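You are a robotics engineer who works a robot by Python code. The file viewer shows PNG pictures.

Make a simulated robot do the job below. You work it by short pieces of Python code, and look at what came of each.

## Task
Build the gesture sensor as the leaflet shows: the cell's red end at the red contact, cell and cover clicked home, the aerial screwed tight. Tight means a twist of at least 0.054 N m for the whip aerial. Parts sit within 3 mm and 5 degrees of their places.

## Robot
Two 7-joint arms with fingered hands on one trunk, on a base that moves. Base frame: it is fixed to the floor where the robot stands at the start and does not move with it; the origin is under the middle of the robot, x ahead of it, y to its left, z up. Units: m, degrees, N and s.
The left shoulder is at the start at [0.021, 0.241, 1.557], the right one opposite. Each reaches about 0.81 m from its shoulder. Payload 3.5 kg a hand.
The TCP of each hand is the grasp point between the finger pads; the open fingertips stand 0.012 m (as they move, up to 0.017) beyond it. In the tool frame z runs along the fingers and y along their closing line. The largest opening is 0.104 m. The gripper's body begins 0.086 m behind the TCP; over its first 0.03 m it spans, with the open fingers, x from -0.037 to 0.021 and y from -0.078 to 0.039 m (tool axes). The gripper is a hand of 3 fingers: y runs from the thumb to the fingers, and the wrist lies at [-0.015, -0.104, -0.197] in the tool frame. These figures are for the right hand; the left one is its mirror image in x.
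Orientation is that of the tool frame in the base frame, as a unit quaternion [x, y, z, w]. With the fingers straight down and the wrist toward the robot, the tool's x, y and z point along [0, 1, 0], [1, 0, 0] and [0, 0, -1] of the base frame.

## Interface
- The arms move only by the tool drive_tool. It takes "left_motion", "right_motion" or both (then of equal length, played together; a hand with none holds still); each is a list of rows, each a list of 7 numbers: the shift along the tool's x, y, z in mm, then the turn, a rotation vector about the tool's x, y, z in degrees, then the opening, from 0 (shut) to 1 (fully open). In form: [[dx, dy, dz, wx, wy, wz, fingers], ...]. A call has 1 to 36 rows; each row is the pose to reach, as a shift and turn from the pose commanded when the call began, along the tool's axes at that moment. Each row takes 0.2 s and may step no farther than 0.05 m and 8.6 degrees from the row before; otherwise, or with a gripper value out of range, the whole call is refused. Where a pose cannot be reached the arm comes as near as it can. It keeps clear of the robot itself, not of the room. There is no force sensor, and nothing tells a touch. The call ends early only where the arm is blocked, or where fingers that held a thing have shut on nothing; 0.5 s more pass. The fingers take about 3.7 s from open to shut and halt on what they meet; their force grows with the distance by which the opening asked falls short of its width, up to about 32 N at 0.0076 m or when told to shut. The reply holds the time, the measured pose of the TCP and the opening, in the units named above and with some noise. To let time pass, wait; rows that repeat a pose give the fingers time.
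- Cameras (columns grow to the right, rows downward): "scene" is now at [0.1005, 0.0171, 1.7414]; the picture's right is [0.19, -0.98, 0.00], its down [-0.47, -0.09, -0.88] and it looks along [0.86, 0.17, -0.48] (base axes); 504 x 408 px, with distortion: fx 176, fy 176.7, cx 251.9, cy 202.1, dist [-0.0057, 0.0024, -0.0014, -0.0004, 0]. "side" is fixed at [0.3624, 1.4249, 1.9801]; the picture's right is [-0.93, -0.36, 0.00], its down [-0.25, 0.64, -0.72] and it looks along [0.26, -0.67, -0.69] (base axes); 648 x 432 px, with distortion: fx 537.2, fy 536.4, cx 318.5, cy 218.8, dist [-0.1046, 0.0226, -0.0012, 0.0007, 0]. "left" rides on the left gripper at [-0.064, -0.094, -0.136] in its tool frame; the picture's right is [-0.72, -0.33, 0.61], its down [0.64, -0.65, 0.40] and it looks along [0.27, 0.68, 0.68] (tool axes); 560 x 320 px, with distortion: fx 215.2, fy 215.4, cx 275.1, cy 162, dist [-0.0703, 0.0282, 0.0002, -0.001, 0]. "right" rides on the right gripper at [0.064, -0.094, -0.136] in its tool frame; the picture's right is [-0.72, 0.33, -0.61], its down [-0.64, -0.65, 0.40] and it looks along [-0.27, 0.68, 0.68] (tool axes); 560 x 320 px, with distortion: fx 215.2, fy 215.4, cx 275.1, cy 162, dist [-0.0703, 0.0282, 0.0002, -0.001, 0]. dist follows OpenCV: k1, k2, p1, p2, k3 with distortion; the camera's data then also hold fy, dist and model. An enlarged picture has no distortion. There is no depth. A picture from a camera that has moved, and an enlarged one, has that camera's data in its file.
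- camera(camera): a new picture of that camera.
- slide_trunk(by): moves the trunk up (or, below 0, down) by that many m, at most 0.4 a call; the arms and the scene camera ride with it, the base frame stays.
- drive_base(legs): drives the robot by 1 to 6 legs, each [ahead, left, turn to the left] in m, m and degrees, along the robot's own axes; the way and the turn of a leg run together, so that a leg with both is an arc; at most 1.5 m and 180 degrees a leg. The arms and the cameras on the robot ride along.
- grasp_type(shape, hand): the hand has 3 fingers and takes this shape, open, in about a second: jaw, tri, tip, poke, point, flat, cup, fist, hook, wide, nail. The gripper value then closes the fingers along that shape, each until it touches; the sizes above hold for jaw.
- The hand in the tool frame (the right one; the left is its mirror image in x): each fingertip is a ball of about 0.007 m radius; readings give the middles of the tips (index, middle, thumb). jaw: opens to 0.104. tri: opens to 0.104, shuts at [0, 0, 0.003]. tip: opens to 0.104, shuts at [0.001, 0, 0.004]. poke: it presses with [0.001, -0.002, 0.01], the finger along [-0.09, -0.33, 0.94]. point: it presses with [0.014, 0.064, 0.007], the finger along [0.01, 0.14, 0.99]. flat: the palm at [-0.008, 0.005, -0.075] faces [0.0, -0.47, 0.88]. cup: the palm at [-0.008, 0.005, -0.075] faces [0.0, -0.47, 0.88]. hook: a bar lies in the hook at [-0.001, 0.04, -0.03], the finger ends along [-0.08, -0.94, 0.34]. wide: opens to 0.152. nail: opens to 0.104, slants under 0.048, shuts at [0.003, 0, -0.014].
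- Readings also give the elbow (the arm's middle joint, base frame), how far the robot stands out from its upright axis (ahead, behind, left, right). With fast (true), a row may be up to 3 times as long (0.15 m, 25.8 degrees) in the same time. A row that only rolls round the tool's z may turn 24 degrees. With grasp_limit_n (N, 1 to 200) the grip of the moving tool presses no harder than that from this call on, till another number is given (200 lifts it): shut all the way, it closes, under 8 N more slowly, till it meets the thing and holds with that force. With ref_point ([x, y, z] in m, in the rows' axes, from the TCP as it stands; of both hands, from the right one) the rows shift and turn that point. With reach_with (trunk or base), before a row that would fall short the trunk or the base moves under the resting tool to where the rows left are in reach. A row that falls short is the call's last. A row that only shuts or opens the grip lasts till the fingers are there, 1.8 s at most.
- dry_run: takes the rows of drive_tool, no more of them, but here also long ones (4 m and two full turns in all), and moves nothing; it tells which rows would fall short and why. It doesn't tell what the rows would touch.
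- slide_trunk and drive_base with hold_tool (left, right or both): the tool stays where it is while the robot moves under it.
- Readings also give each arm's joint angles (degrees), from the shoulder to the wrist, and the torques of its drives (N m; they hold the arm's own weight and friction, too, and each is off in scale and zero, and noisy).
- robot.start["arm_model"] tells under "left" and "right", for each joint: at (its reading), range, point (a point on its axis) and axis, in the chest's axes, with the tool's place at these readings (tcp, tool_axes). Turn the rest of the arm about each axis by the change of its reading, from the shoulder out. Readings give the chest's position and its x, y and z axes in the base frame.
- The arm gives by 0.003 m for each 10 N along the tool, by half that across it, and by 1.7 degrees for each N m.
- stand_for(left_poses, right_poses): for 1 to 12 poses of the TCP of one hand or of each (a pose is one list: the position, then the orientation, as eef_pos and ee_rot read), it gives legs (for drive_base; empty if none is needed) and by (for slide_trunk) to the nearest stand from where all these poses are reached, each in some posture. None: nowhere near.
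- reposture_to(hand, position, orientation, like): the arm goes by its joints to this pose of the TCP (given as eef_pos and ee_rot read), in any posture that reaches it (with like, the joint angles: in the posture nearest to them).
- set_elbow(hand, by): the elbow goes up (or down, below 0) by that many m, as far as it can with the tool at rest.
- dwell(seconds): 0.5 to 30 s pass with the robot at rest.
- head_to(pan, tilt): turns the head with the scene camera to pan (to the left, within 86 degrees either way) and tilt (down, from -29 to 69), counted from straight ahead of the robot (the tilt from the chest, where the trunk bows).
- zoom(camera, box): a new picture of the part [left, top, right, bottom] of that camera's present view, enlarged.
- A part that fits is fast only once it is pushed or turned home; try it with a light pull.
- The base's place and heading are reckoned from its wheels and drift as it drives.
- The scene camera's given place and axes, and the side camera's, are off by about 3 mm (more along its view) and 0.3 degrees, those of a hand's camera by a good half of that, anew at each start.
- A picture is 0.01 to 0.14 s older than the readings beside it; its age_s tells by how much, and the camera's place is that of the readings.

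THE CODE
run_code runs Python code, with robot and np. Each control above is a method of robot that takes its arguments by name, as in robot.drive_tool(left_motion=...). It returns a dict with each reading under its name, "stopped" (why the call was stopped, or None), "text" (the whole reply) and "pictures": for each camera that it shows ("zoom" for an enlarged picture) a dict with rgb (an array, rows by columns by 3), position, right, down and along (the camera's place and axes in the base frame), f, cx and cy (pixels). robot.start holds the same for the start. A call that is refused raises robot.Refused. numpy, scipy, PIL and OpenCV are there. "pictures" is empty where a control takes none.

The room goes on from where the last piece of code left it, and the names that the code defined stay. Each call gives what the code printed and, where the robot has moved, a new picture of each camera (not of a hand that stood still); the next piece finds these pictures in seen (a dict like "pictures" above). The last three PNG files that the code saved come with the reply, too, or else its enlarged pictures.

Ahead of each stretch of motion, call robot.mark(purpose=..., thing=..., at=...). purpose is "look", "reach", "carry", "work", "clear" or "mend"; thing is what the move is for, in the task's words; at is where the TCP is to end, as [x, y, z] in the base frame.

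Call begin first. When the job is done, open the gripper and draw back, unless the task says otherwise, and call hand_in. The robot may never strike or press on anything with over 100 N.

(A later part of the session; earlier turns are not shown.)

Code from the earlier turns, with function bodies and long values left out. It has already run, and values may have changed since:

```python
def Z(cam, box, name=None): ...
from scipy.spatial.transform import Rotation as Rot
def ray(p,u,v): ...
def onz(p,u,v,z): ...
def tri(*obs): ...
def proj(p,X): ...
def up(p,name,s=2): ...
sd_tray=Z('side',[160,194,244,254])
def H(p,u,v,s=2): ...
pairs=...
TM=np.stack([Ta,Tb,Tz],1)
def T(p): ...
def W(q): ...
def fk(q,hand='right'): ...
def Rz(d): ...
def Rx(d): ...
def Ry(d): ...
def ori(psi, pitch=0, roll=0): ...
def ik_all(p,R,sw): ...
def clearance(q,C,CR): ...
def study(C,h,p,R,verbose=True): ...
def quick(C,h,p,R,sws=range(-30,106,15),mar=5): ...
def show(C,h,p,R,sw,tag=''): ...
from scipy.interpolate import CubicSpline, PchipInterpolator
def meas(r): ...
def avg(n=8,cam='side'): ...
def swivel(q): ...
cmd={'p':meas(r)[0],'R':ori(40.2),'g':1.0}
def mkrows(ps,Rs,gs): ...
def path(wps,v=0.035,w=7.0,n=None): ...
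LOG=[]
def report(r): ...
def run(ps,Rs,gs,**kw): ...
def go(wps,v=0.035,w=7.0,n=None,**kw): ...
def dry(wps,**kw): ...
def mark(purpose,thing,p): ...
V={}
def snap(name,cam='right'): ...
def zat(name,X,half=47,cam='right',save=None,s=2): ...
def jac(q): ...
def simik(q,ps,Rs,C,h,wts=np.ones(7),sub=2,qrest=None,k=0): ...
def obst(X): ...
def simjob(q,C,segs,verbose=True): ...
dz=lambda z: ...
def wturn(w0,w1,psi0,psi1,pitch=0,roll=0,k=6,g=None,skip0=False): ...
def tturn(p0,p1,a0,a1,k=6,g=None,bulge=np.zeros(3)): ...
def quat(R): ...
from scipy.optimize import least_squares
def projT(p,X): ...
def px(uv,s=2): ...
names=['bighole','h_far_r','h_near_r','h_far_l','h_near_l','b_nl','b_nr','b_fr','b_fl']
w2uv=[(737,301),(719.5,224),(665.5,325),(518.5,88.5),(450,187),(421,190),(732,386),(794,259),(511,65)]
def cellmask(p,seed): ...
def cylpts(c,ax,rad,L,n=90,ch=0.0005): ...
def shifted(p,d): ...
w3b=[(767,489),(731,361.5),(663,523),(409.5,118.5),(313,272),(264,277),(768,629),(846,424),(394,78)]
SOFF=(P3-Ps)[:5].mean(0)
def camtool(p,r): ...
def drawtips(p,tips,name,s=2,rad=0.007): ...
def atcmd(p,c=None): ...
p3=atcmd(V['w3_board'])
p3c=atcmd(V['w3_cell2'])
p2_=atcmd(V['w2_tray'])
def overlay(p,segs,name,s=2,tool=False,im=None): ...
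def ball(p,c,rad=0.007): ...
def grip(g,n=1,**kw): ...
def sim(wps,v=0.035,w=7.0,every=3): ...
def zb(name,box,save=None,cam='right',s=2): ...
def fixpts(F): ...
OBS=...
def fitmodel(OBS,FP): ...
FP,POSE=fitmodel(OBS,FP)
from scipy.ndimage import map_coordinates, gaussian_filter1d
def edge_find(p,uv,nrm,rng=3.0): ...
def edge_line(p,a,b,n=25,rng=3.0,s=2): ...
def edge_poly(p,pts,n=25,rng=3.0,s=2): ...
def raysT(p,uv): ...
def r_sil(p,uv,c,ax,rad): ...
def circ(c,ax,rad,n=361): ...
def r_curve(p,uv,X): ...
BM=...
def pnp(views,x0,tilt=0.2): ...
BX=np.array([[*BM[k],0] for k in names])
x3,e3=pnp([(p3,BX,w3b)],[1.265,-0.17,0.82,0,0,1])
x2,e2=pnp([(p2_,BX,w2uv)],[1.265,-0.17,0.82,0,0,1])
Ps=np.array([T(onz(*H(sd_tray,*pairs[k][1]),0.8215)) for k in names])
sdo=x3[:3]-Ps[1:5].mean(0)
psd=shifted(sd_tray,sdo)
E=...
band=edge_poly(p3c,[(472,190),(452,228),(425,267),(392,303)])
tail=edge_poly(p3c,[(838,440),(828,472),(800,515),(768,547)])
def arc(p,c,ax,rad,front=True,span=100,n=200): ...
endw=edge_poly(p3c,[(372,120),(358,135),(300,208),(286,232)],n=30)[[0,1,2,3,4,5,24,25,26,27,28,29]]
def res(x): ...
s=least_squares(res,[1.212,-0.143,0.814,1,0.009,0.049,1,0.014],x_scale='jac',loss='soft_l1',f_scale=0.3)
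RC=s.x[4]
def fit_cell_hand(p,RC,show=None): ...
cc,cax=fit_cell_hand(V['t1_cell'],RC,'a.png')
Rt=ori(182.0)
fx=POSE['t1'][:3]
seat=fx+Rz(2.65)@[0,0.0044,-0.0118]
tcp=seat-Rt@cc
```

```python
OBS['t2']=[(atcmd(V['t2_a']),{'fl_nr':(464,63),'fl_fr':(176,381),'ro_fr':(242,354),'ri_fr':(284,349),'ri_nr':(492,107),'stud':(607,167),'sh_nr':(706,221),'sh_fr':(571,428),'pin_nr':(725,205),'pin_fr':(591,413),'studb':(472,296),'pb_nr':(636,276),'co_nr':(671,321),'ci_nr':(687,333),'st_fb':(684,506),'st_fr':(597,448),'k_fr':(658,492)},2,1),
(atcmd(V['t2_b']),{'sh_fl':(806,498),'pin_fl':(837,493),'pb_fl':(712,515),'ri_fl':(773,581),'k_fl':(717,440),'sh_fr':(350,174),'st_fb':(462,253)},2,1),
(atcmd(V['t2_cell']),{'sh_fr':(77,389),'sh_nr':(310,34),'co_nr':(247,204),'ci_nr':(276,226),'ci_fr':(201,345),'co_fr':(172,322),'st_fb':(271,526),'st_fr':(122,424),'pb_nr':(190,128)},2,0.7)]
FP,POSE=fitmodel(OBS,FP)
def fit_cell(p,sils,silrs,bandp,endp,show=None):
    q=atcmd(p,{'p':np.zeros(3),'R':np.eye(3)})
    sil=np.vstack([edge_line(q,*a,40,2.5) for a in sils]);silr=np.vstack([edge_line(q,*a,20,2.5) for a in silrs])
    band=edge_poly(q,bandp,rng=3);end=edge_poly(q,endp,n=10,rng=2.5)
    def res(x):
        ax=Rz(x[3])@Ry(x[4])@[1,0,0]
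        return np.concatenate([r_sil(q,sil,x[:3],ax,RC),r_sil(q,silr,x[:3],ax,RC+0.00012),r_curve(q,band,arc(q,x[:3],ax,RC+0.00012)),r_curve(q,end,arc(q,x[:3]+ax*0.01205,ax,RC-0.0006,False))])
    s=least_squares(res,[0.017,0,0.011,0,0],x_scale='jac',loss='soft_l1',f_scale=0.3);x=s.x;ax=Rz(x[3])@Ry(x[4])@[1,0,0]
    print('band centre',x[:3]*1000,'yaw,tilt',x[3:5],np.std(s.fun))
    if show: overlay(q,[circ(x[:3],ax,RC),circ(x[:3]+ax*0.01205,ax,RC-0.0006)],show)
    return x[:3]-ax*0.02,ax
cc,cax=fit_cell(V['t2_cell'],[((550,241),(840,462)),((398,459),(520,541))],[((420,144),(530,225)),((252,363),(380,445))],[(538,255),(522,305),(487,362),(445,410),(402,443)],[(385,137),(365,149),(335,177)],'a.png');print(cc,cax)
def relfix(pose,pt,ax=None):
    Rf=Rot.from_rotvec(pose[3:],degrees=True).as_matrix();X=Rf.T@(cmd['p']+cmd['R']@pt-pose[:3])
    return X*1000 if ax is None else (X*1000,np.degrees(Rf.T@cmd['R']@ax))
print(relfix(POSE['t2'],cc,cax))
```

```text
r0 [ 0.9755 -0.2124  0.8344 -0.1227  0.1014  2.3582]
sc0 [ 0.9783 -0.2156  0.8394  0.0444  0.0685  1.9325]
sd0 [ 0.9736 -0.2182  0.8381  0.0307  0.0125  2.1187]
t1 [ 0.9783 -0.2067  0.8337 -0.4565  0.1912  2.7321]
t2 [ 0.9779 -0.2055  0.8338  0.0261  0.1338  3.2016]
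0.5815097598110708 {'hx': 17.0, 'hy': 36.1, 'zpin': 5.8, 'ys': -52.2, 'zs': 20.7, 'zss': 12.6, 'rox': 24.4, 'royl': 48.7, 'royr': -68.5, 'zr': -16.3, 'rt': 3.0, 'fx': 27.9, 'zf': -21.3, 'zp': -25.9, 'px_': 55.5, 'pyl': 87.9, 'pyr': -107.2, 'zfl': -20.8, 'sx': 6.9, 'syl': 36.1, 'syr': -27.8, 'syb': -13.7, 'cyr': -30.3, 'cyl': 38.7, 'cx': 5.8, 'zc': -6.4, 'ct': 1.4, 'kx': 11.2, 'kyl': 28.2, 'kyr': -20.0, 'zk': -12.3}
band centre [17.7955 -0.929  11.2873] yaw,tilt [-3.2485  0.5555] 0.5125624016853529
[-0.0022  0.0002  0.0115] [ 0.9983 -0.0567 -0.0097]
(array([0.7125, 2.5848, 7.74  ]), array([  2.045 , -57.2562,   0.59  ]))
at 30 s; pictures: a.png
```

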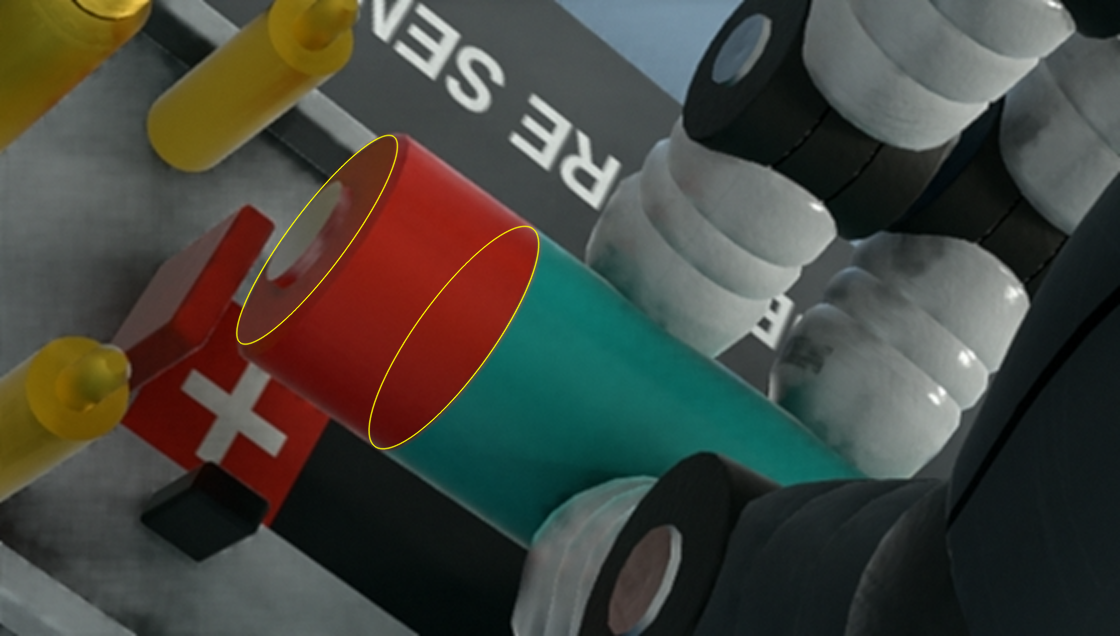

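```python
pose=POSE['t2'];Rf=Rz(pose[5]);Rt=ori(180.0)
seat=pose[:3]+Rf@[0,0.0043,-0.0117];tcp=seat-Rt@cc;print(tcp)
r=run([tcp+dz(z) for z in (0.0180,0.0160,0.013,0.010,0.007,0.005)],[Rt]*6,[0]*6)
zb('t3_cell',[205,168,299,222],'b.png');zat('t3_a',fx+Rz(2.65)@[0,-0.042,-0.008],half=90,save='a.png');zat('t3_b',fx+Rz(2.65)@[0.008,0.0,-0.012],half=90,save='c.png');
```

```text
[ 0.9778 -0.2034  0.8336]
t 31.6 stopped None | cmd [ 0.9778 -0.2034  0.8386] err mm [2.  0.1 1.8] rot err [0.  0.  0.1] w 0.0099
  q [-7.0, 48.5, -19.0, 68.8, 74.2, -86.1, -152.3] sw 85 elbow [ 0.8954 -0.2913  1.2134] chest [0.5837 0.0483 1.4227]
  tau [5.3, 8.85, 1.23, 0.42, -0.01, -0.45, -0.16] tips [[0.0072, 0.0108, 0.0045], [-0.0114, 0.0118, 0.0029], [0.0023, -0.0126, 0.0021]]
at 32 s; pictures: scene, right, side, b.png, a.png, c.png
```

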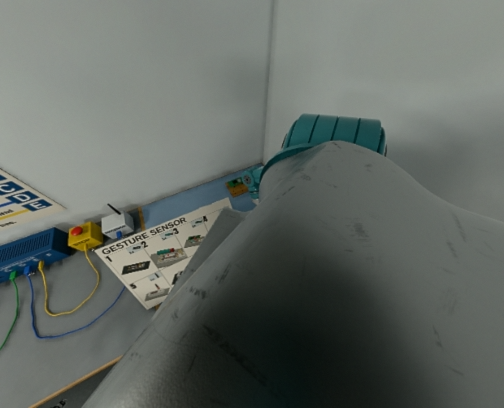

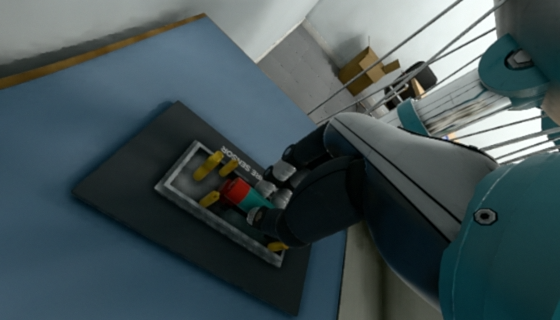

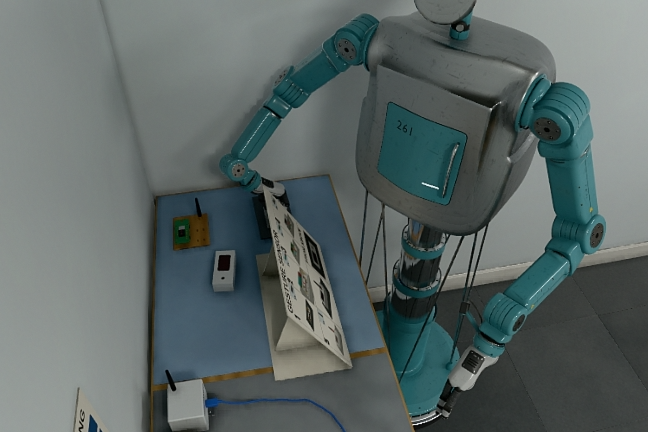

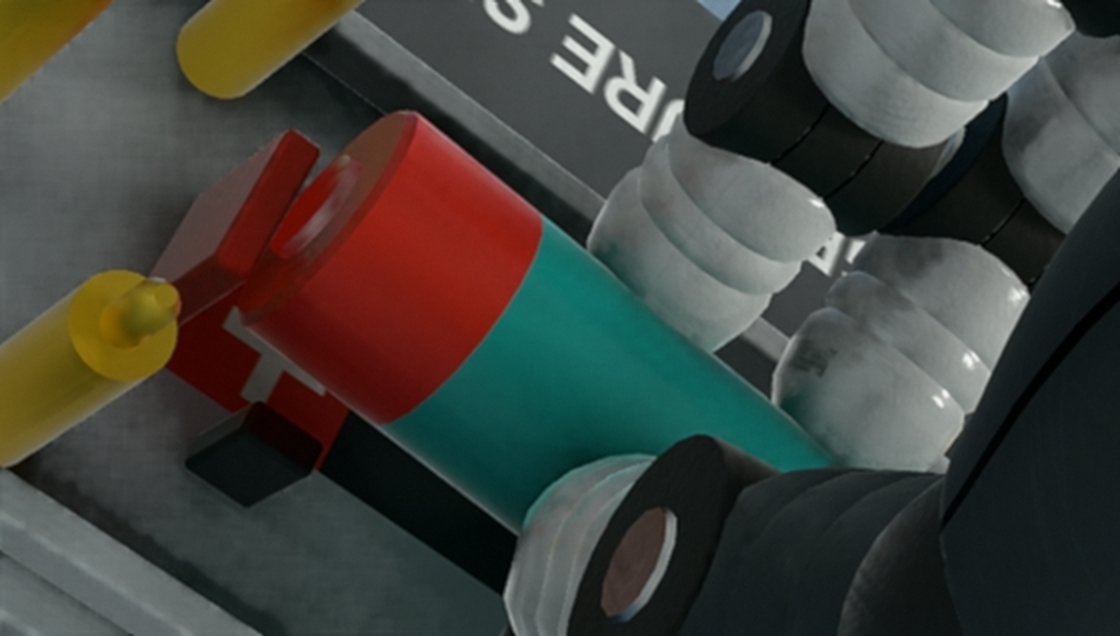

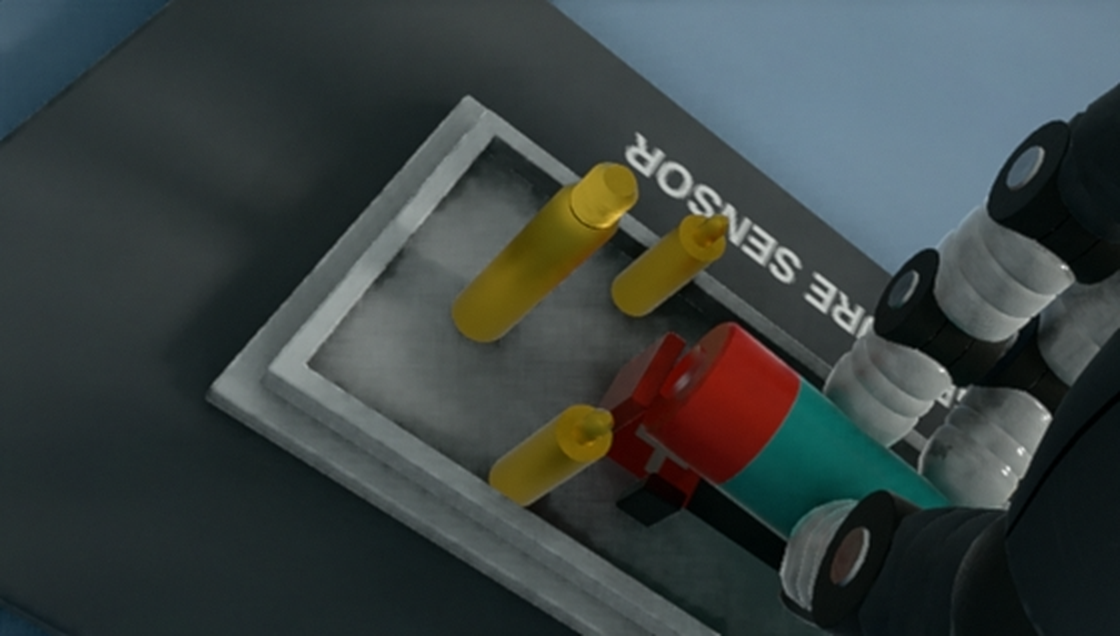

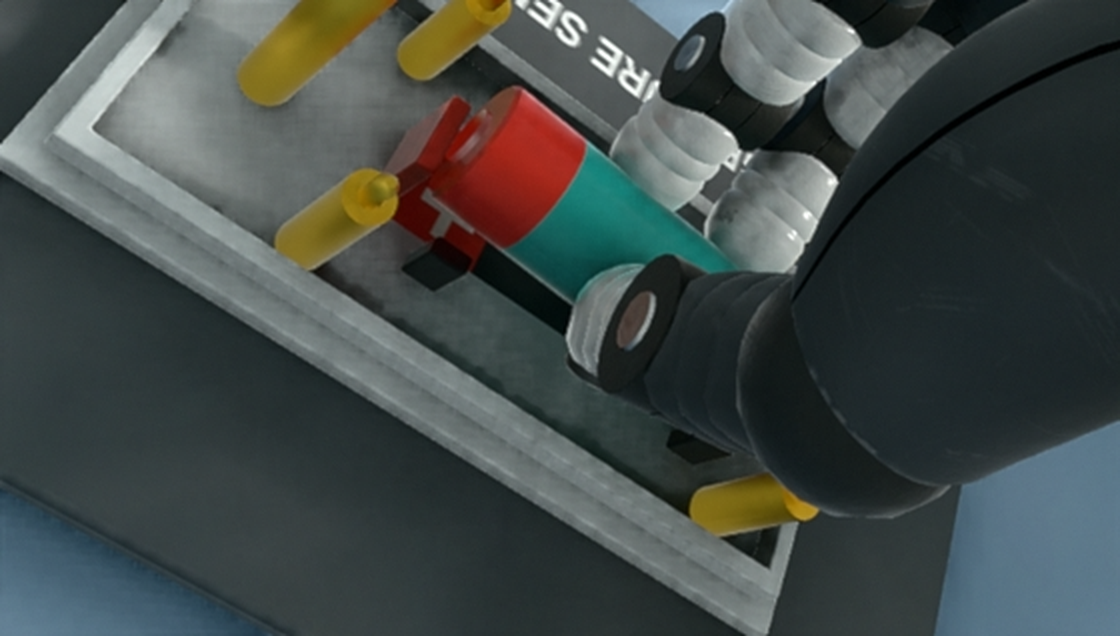

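```python
FD=fixpts(FP)
def fixpose(vs,x0=None):
    x,e=pnp([(atcmd(V[n]),[FD[k] for k in o],list(o.values())) for n,o in vs],POSE['t2'] if x0 is None else x0,tilt=0.4);print('fix',x,'rms',e);return x
pose3=fixpose([('t3_a',{'fl_nr':(467,94),'fl_fr':(205,396),'ro_fr':(267,369),'ri_fr':(306,364),'ri_nr':(496,135),'stud':(615,184),'sh_nr':(702,238),'sh_fr':(584,433),'studb':(482,313),'pb_nr':(635,292),'co_nr':(672,332),'ci_nr':(687,343),'st_fb':(685,507)}),
('t3_b',{'pb_fl':(712,510),'ri_fl':(770,570),'sh_fr':(369,197),'fl_fl':(772,632)}),('t3_cell',{'sh_fr':(123,325),'co_nr':(291,127),'ci_nr':(321,150),'st_fb':(317,471)})])
cc3,cax3=fit_cell(V['t3_cell'],[((553,225),(820,445)),((395,431),(510,524))],[((428,123),(532,207)),((256,335),(372,418))],[(541,238),(523,290),(487,345),(445,388),(402,418)],[(392,113),(372,124),(350,146)],'a.png');print(cc3,cax3)
print(relfix(pose3,cc3,cax3))
def wrench(r1,r0):
    q=r1['right_joint angles'];_,_,J=jac(q);CRr=TM.T@np.array(r1['chest axes']).T
    dt=np.array(r1['right_joint torques'])-np.array(r0['right_joint torques']);w=1/np.array([.5,.5,.25,.25,.08,.06,.04])
    F=np.linalg.lstsq(J[:3].T*w[:,None],dt*w,rcond=None)[0]
    return -CRr@F, dt-J[:3].T@F
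print(wrench(LOG[-1][1],LOG[-2][1]))
zat('t3_side',fx-SOFF,half=50,cam='side',save='b.png');
```

```text
fix [ 0.9773 -0.2068  0.8328 -0.1888  0.2069  3.1555] rms 0.8425364420005762
band centre [18.3928  0.8349 11.8252] yaw,tilt [-1.1483  1.7112] 0.8425488730930639
[-0.0016  0.0012  0.0124] [ 0.9994 -0.02   -0.0299]
(array([-0.4226,  5.013 , -6.6264]), array([ -2.0119, -57.2402,   1.5207]))
(array([0.5338, 1.4073, 3.59  ]), array([ 2.2493,  0.1987, -0.7286, -0.2413, -0.0555, -0.0466, -0.1034]))
at 32 s; pictures: a.png, b.png
```

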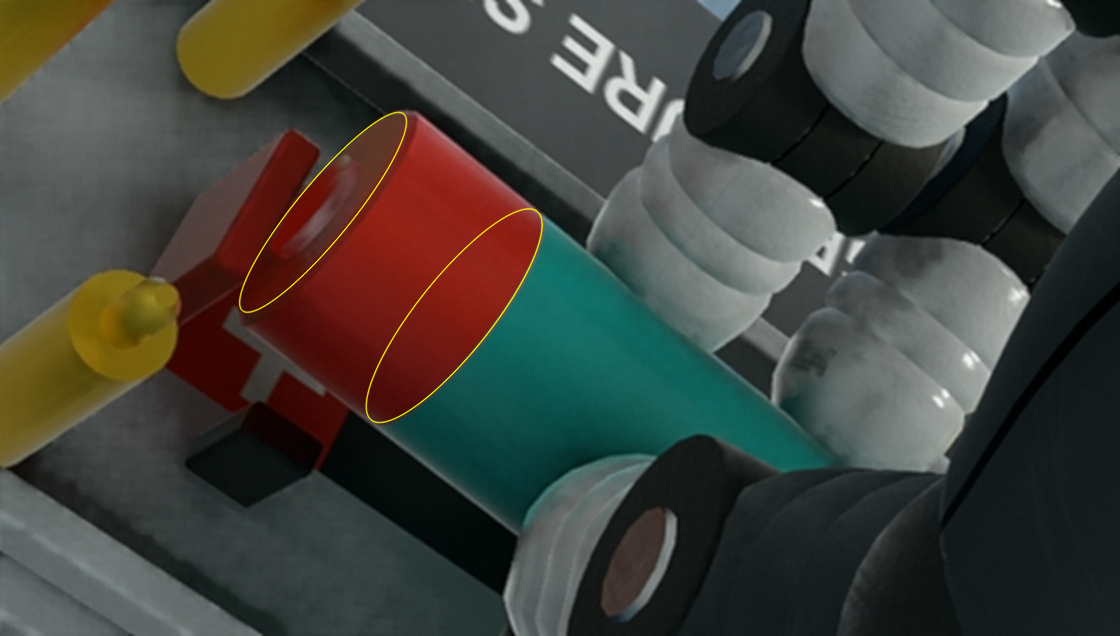

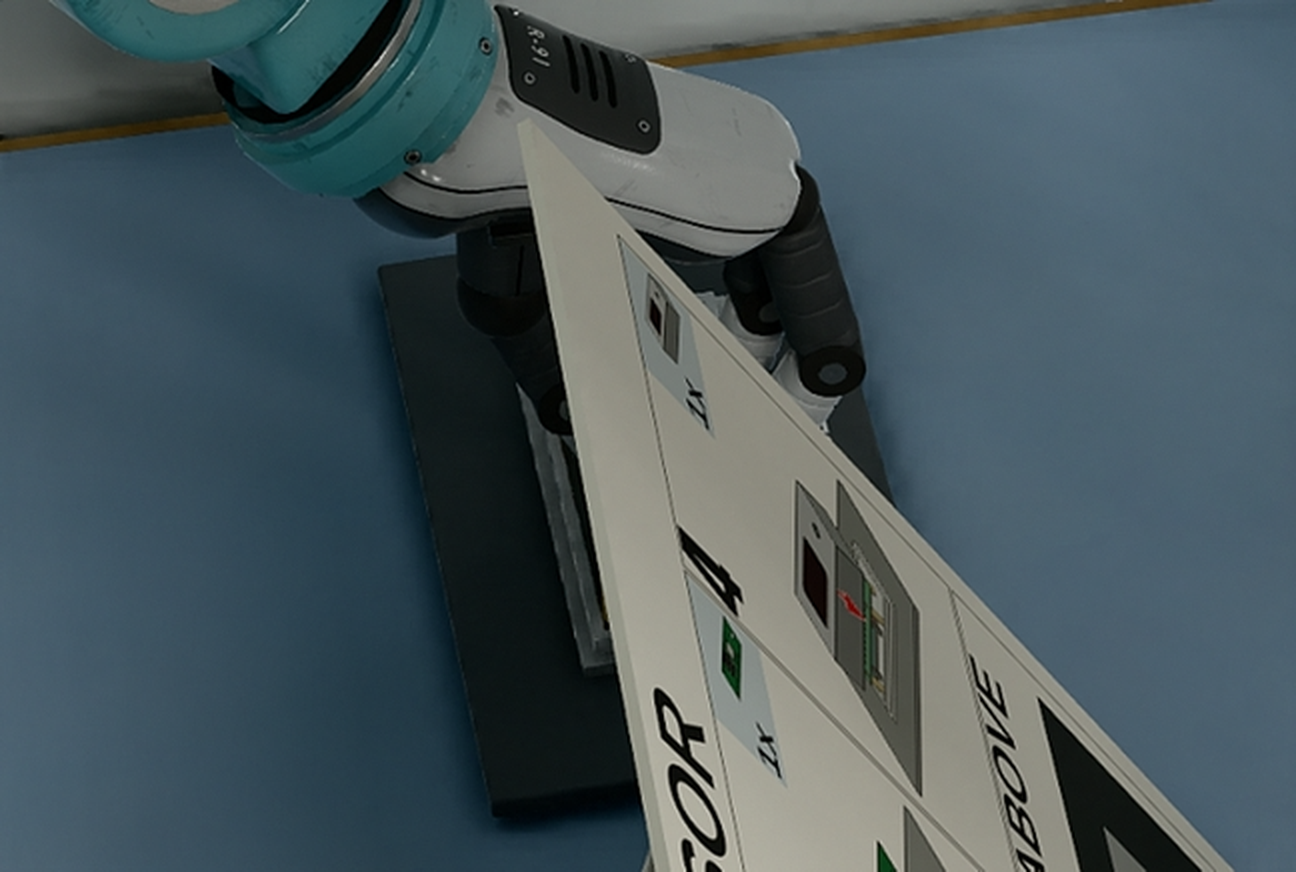

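```python
mark('work','cell',tcp)
rfree=LOG[-2][1]
t2=tcp+[0,-0.0005,0]
r=run([t2+dz(z) for z in (0.0035,0.002,0.0005,-0.001,-0.002,-0.003)],[ori(180.5)]*6,[0]*6)
print(wrench(r,rfree))
zb('t4_cell',[205,168,299,222],'b.png');zat('t4_a',fx+Rz(2.65)@[0,-0.042,-0.008],half=90,save='a.png');zat('t4_b',fx+Rz(2.65)@[0.008,0.0,-0.012],half=90,save='c.png');
```

```text
t 33.1 stopped None | cmd [ 0.9778 -0.2039  0.8306] err mm [ 2.  -0.1  3.1] rot err [-0.06  0.1   0.11] w 0.0103
  q [-6.0, 47.7, -19.8, 66.8, 73.4, -85.9, -153.7] sw 85 elbow [ 0.8939 -0.2865  1.2096] chest [0.5833 0.0484 1.4226]
  tau [4.88, 6.72, 1.31, 0.55, 0.25, 0.71, -0.29] tips [[0.0039, 0.0116, 0.0037], [-0.0114, 0.0118, 0.0029], [0.0004, -0.0135, 0.0028]]
(array([-0.2708, -1.2491, 10.8305]), array([ 1.331 ,  0.3607, -0.3953, -0.4449,  0.0222, -0.0193, -0.0629]))
at 33 s; pictures: scene, right, side, b.png, a.png, c.png
```

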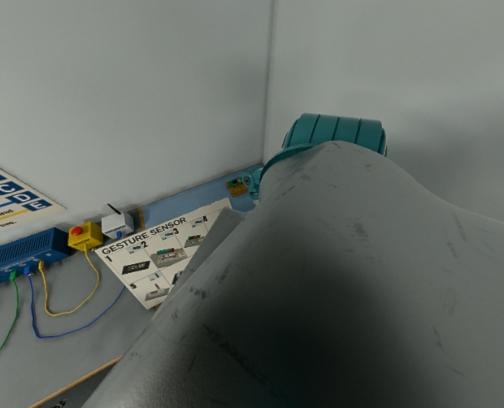

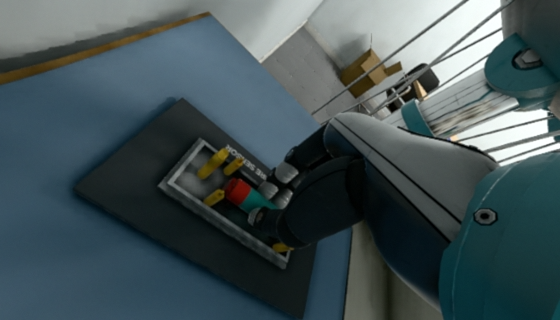

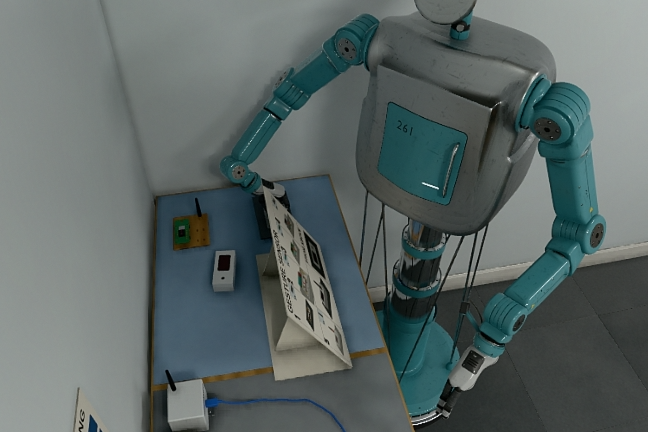

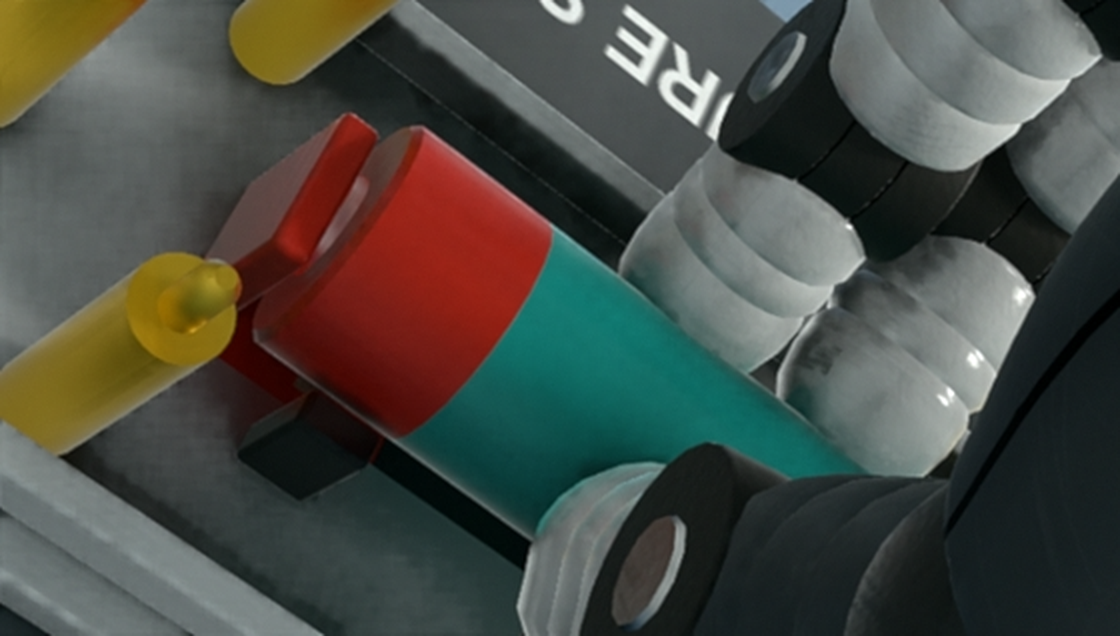

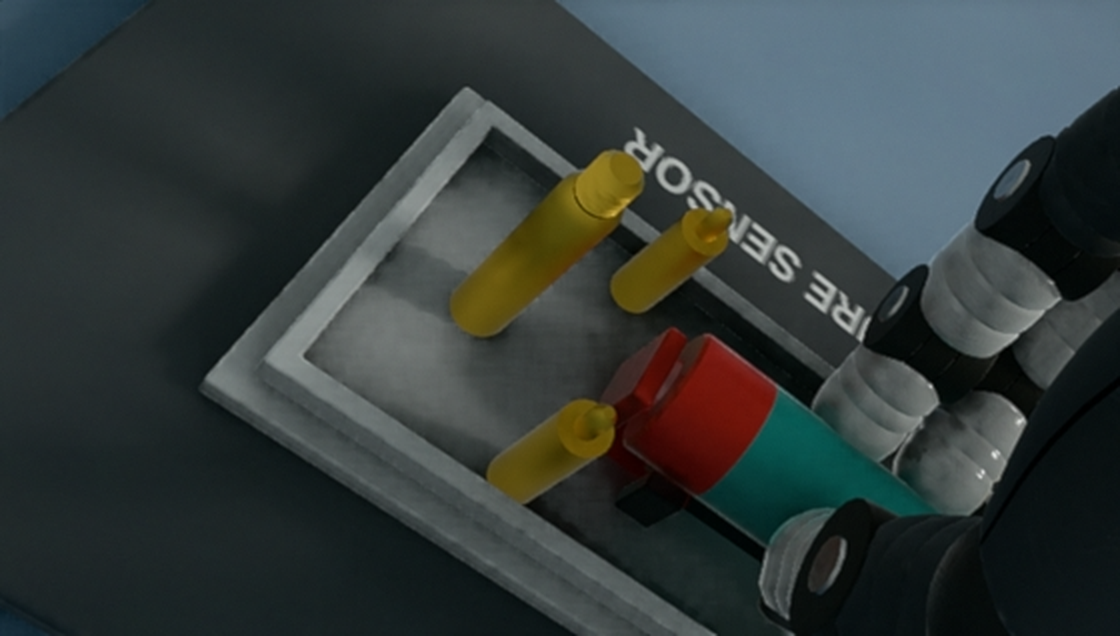

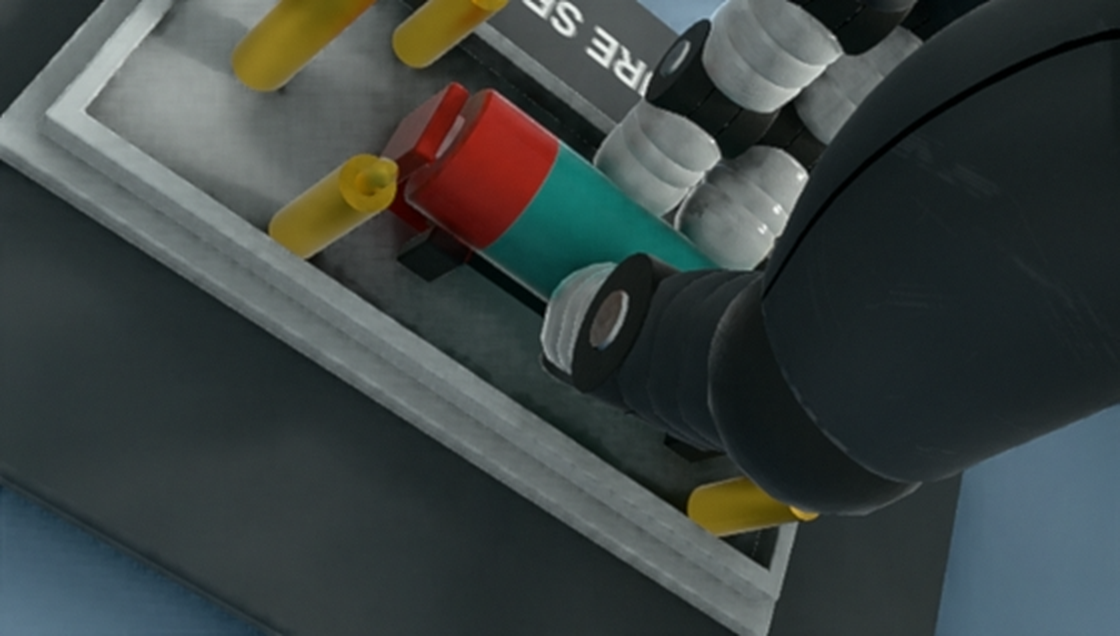

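```python
pose4=fixpose([('t4_a',{'fl_nr':(467,85),'fl_fr':(199,386),'ro_fr':(263,359),'ri_fr':(302,355),'ri_nr':(494,127),'stud':(621,172),'sh_nr':(705,231),'sh_fr':(587,428),'studb':(479,308),'pb_nr':(633,288),'co_nr':(673,326),'ci_nr':(689,338)}),
('t4_b',{'pb_fl':(710,509),'ri_fl':(770,571),'sh_fr':(368,184)}),('t4_cell',{'sh_fr':(182,309),'co_nr':(349,111),'ci_nr':(379,134),'st_fb':(372,464),'ci_fr':(303,263),'co_fr':(272,238)})])
cc4,cax4=fit_cell(V['t4_cell'],[((563,236),(840,456)),((415,446),(520,529))],[((437,138),(542,220)),((268,351),(390,436))],[(551,248),(534,300),(498,356),(456,399),(415,430)],[(402,128),(385,139),(376,148)],'a.png');print(cc4,cax4)
print(relfix(pose4,cc4,cax4))
```

```text
fix [ 0.9778 -0.2058  0.8309 -0.0923  0.0454  2.9362] rms 0.8458706265157905
band centre [17.1604  0.4054 11.4986] yaw,tilt [-1.0414 -0.6502] 0.8251847558499149
[-0.0028  0.0008  0.0113] [ 0.9998 -0.0182  0.0113]
(array([ -0.5082,   4.7986, -11.5929]), array([ -1.394 , -57.274 ,  -0.7424]))
at 33 s; pictures: a.png
```

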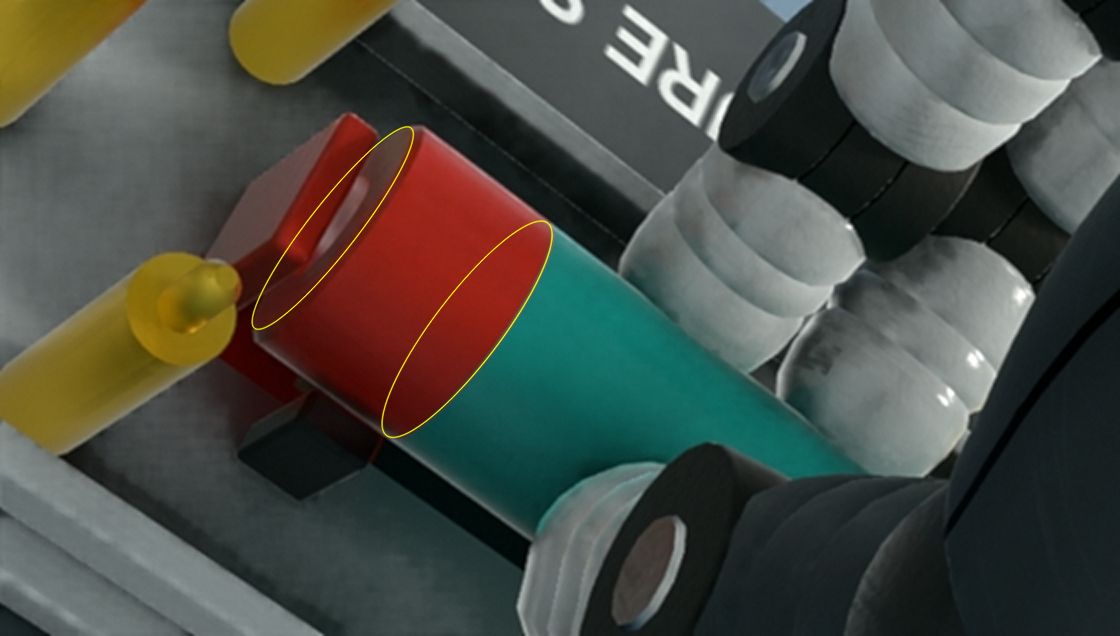

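```python
r=run([t2+dz(z) for z in (-0.0045,-0.005,-0.003,-0.001,0.0005,0.0014)],[ori(180.5)]*6,[0]*6)
print(wrench(r,rfree))
zb('t5_cell',[205,168,299,222],'b.png');zat('t5_a',fx+Rz(2.65)@[0,-0.042,-0.008],half=90,save='a.png');
```

```text
t 34.7 stopped None | cmd [ 0.9778 -0.2039  0.835 ] err mm [ 1.3 -0.   1.9] rot err [0.   0.   0.01] w 0.0101
  q [-6.7, 48.3, -19.4, 68.1, 73.9, -85.9, -153.0] sw 85 elbow [ 0.8938 -0.2906  1.2136] chest [0.5841 0.0494 1.4234]
  tau [3.69, 7.63, 1.33, 0.73, 0.09, 0.21, -0.11] tips [[0.005, 0.0069, 0.003], [-0.0115, 0.0111, 0.003], [0.0014, -0.0081, 0.0003]]
(array([0.2906, 0.248 , 8.0796]), array([ 0.6332,  0.289 , -0.331 ,  0.0417,  0.0078,  0.009 ,  0.0314]))
at 35 s; pictures: scene, right, side, b.png, a.png
```

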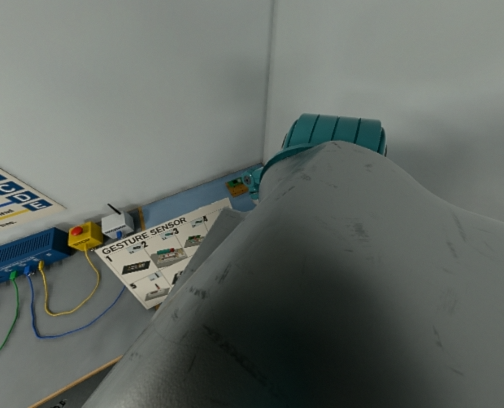

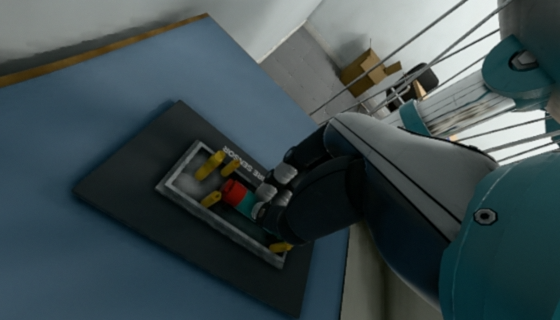

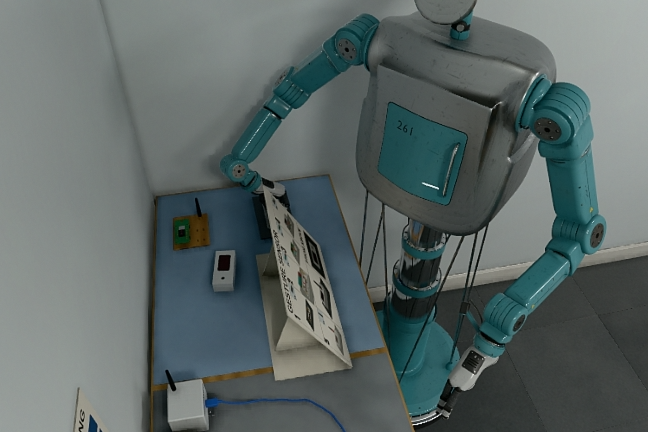

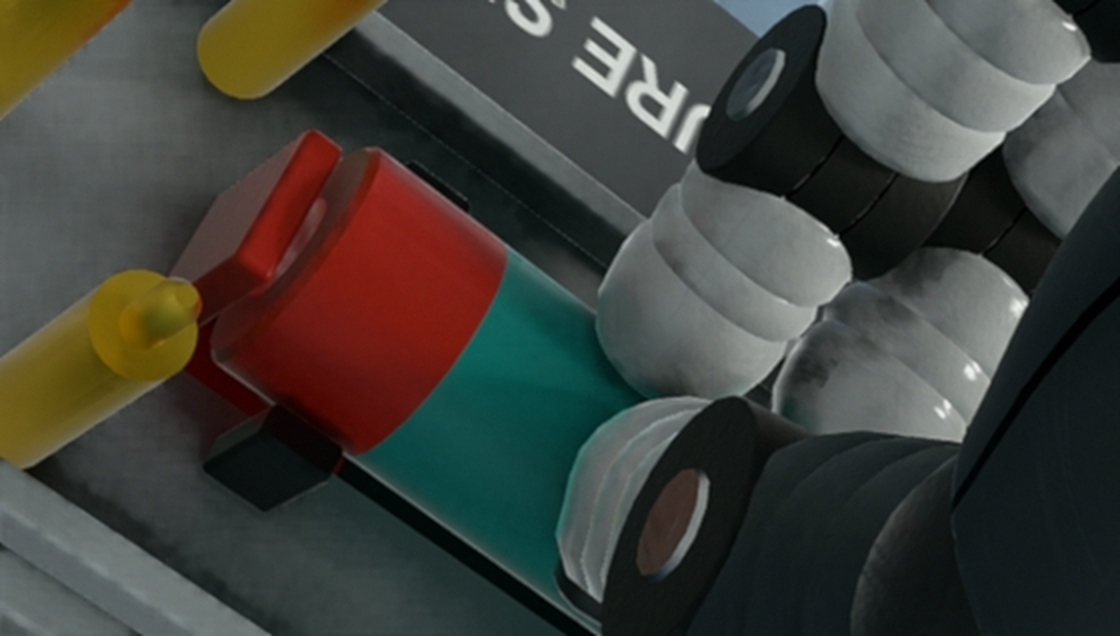

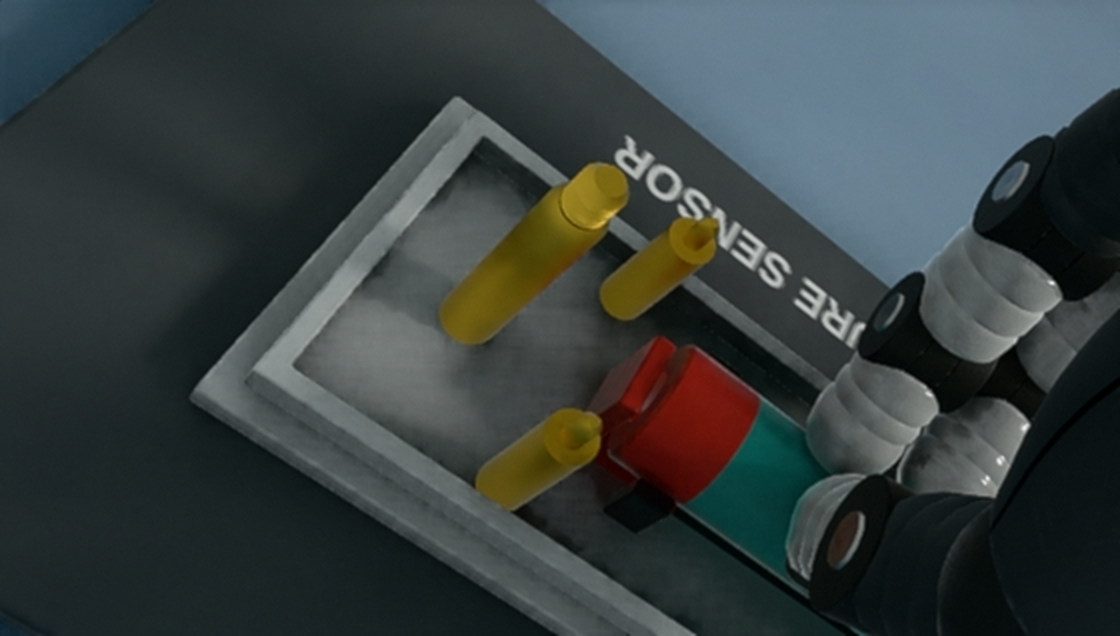

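```python
t3=np.array([0.9782,-0.2039,0.8306]);R3=ori(182.5)
r=run([t3+dz(0.0044)]*2+[t3+dz(0.002),t3],[cmd['R']]*2+[R3]*2,[0.215]*4)
zb('t6_cell',[205,168,299,222],'a.png')
r=grip(0,1,grasp_limit_n=4);r6=r
zb('t7_cell',[205,168,299,222],'b.png')
r=run([t3+dz(z) for z in (0.001,0.002,0.003)],[R3]*3,[0]*3)
print(wrench(r,rfree),wrench(r6,rfree))
zb('t8_cell',[205,168,299,222],'c.png');
```

```text
t 36.7 stopped None | cmd [ 0.9782 -0.2039  0.8306] err mm [-0.   0.5 -0.7] rot err [ 0.06 -0.1  -0.19] w 0.0227
  q [-5.4, 47.4, -20.7, 66.5, 72.6, -85.7, -154.7] sw 85 elbow [ 0.8967 -0.2845  1.2103] chest [0.5848 0.0488 1.4226]
  tau [4.92, 8.44, 1.91, 0.82, 0.34, -0.41, -0.13] tips [[0.0057, 0.0181, 0.0042], [-0.0106, 0.0176, 0.0038], [-0.0004, -0.0188, 0.0028]]
t 37.9 stopped None | cmd [ 0.9782 -0.2039  0.8306] err mm [ 0.   0.6 -0.4] rot err [ 0.06 -0.1  -0.19] w 0.013
  q [-5.4, 47.4, -20.7, 66.6, 72.6, -85.8, -154.6] sw 85 elbow [ 0.8967 -0.2845  1.2103] chest [0.5847 0.0489 1.4226]
  tau [5.6, 9.0, 1.78, 0.77, 0.25, -0.53, -0.2] tips [[0.0063, 0.013, 0.0057], [-0.0114, 0.0141, 0.0034], [-0.0002, -0.0151, 0.0023]]
t 38.8 stopped None | cmd [ 0.9782 -0.2039  0.8336] err mm [0.4 1.7 0.4] rot err [ 0.06 -0.1  -0.19] w 0.0105
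  q [-5.9, 47.8, -20.4, 67.5, 72.8, -85.9, -154.2] sw 85 elbow [ 0.894  -0.2877  1.2089] chest [0.5848 0.0488 1.4226]
  tau [4.97, 10.14, 2.55, 1.49, 0.39, -0.48, -0.13] tips [[0.0055, 0.0122, 0.005], [-0.0107, 0.0135, 0.0045], [-0.0002, -0.0151, 0.0023]]
(array([-0.6031, -0.0629, -0.6822]), array([ 0.3421,  0.7847, -0.3657, -0.029 ,  0.0159, -0.0011, -0.0475])) (array([0.3366, 0.494 , 1.4478]), array([ 1.8642,  0.2062, -0.5688, -0.3738, -0.0394, -0.0467, -0.1281]))
at 39 s; pictures: scene, right, side, a.png, b.png, c.png
```

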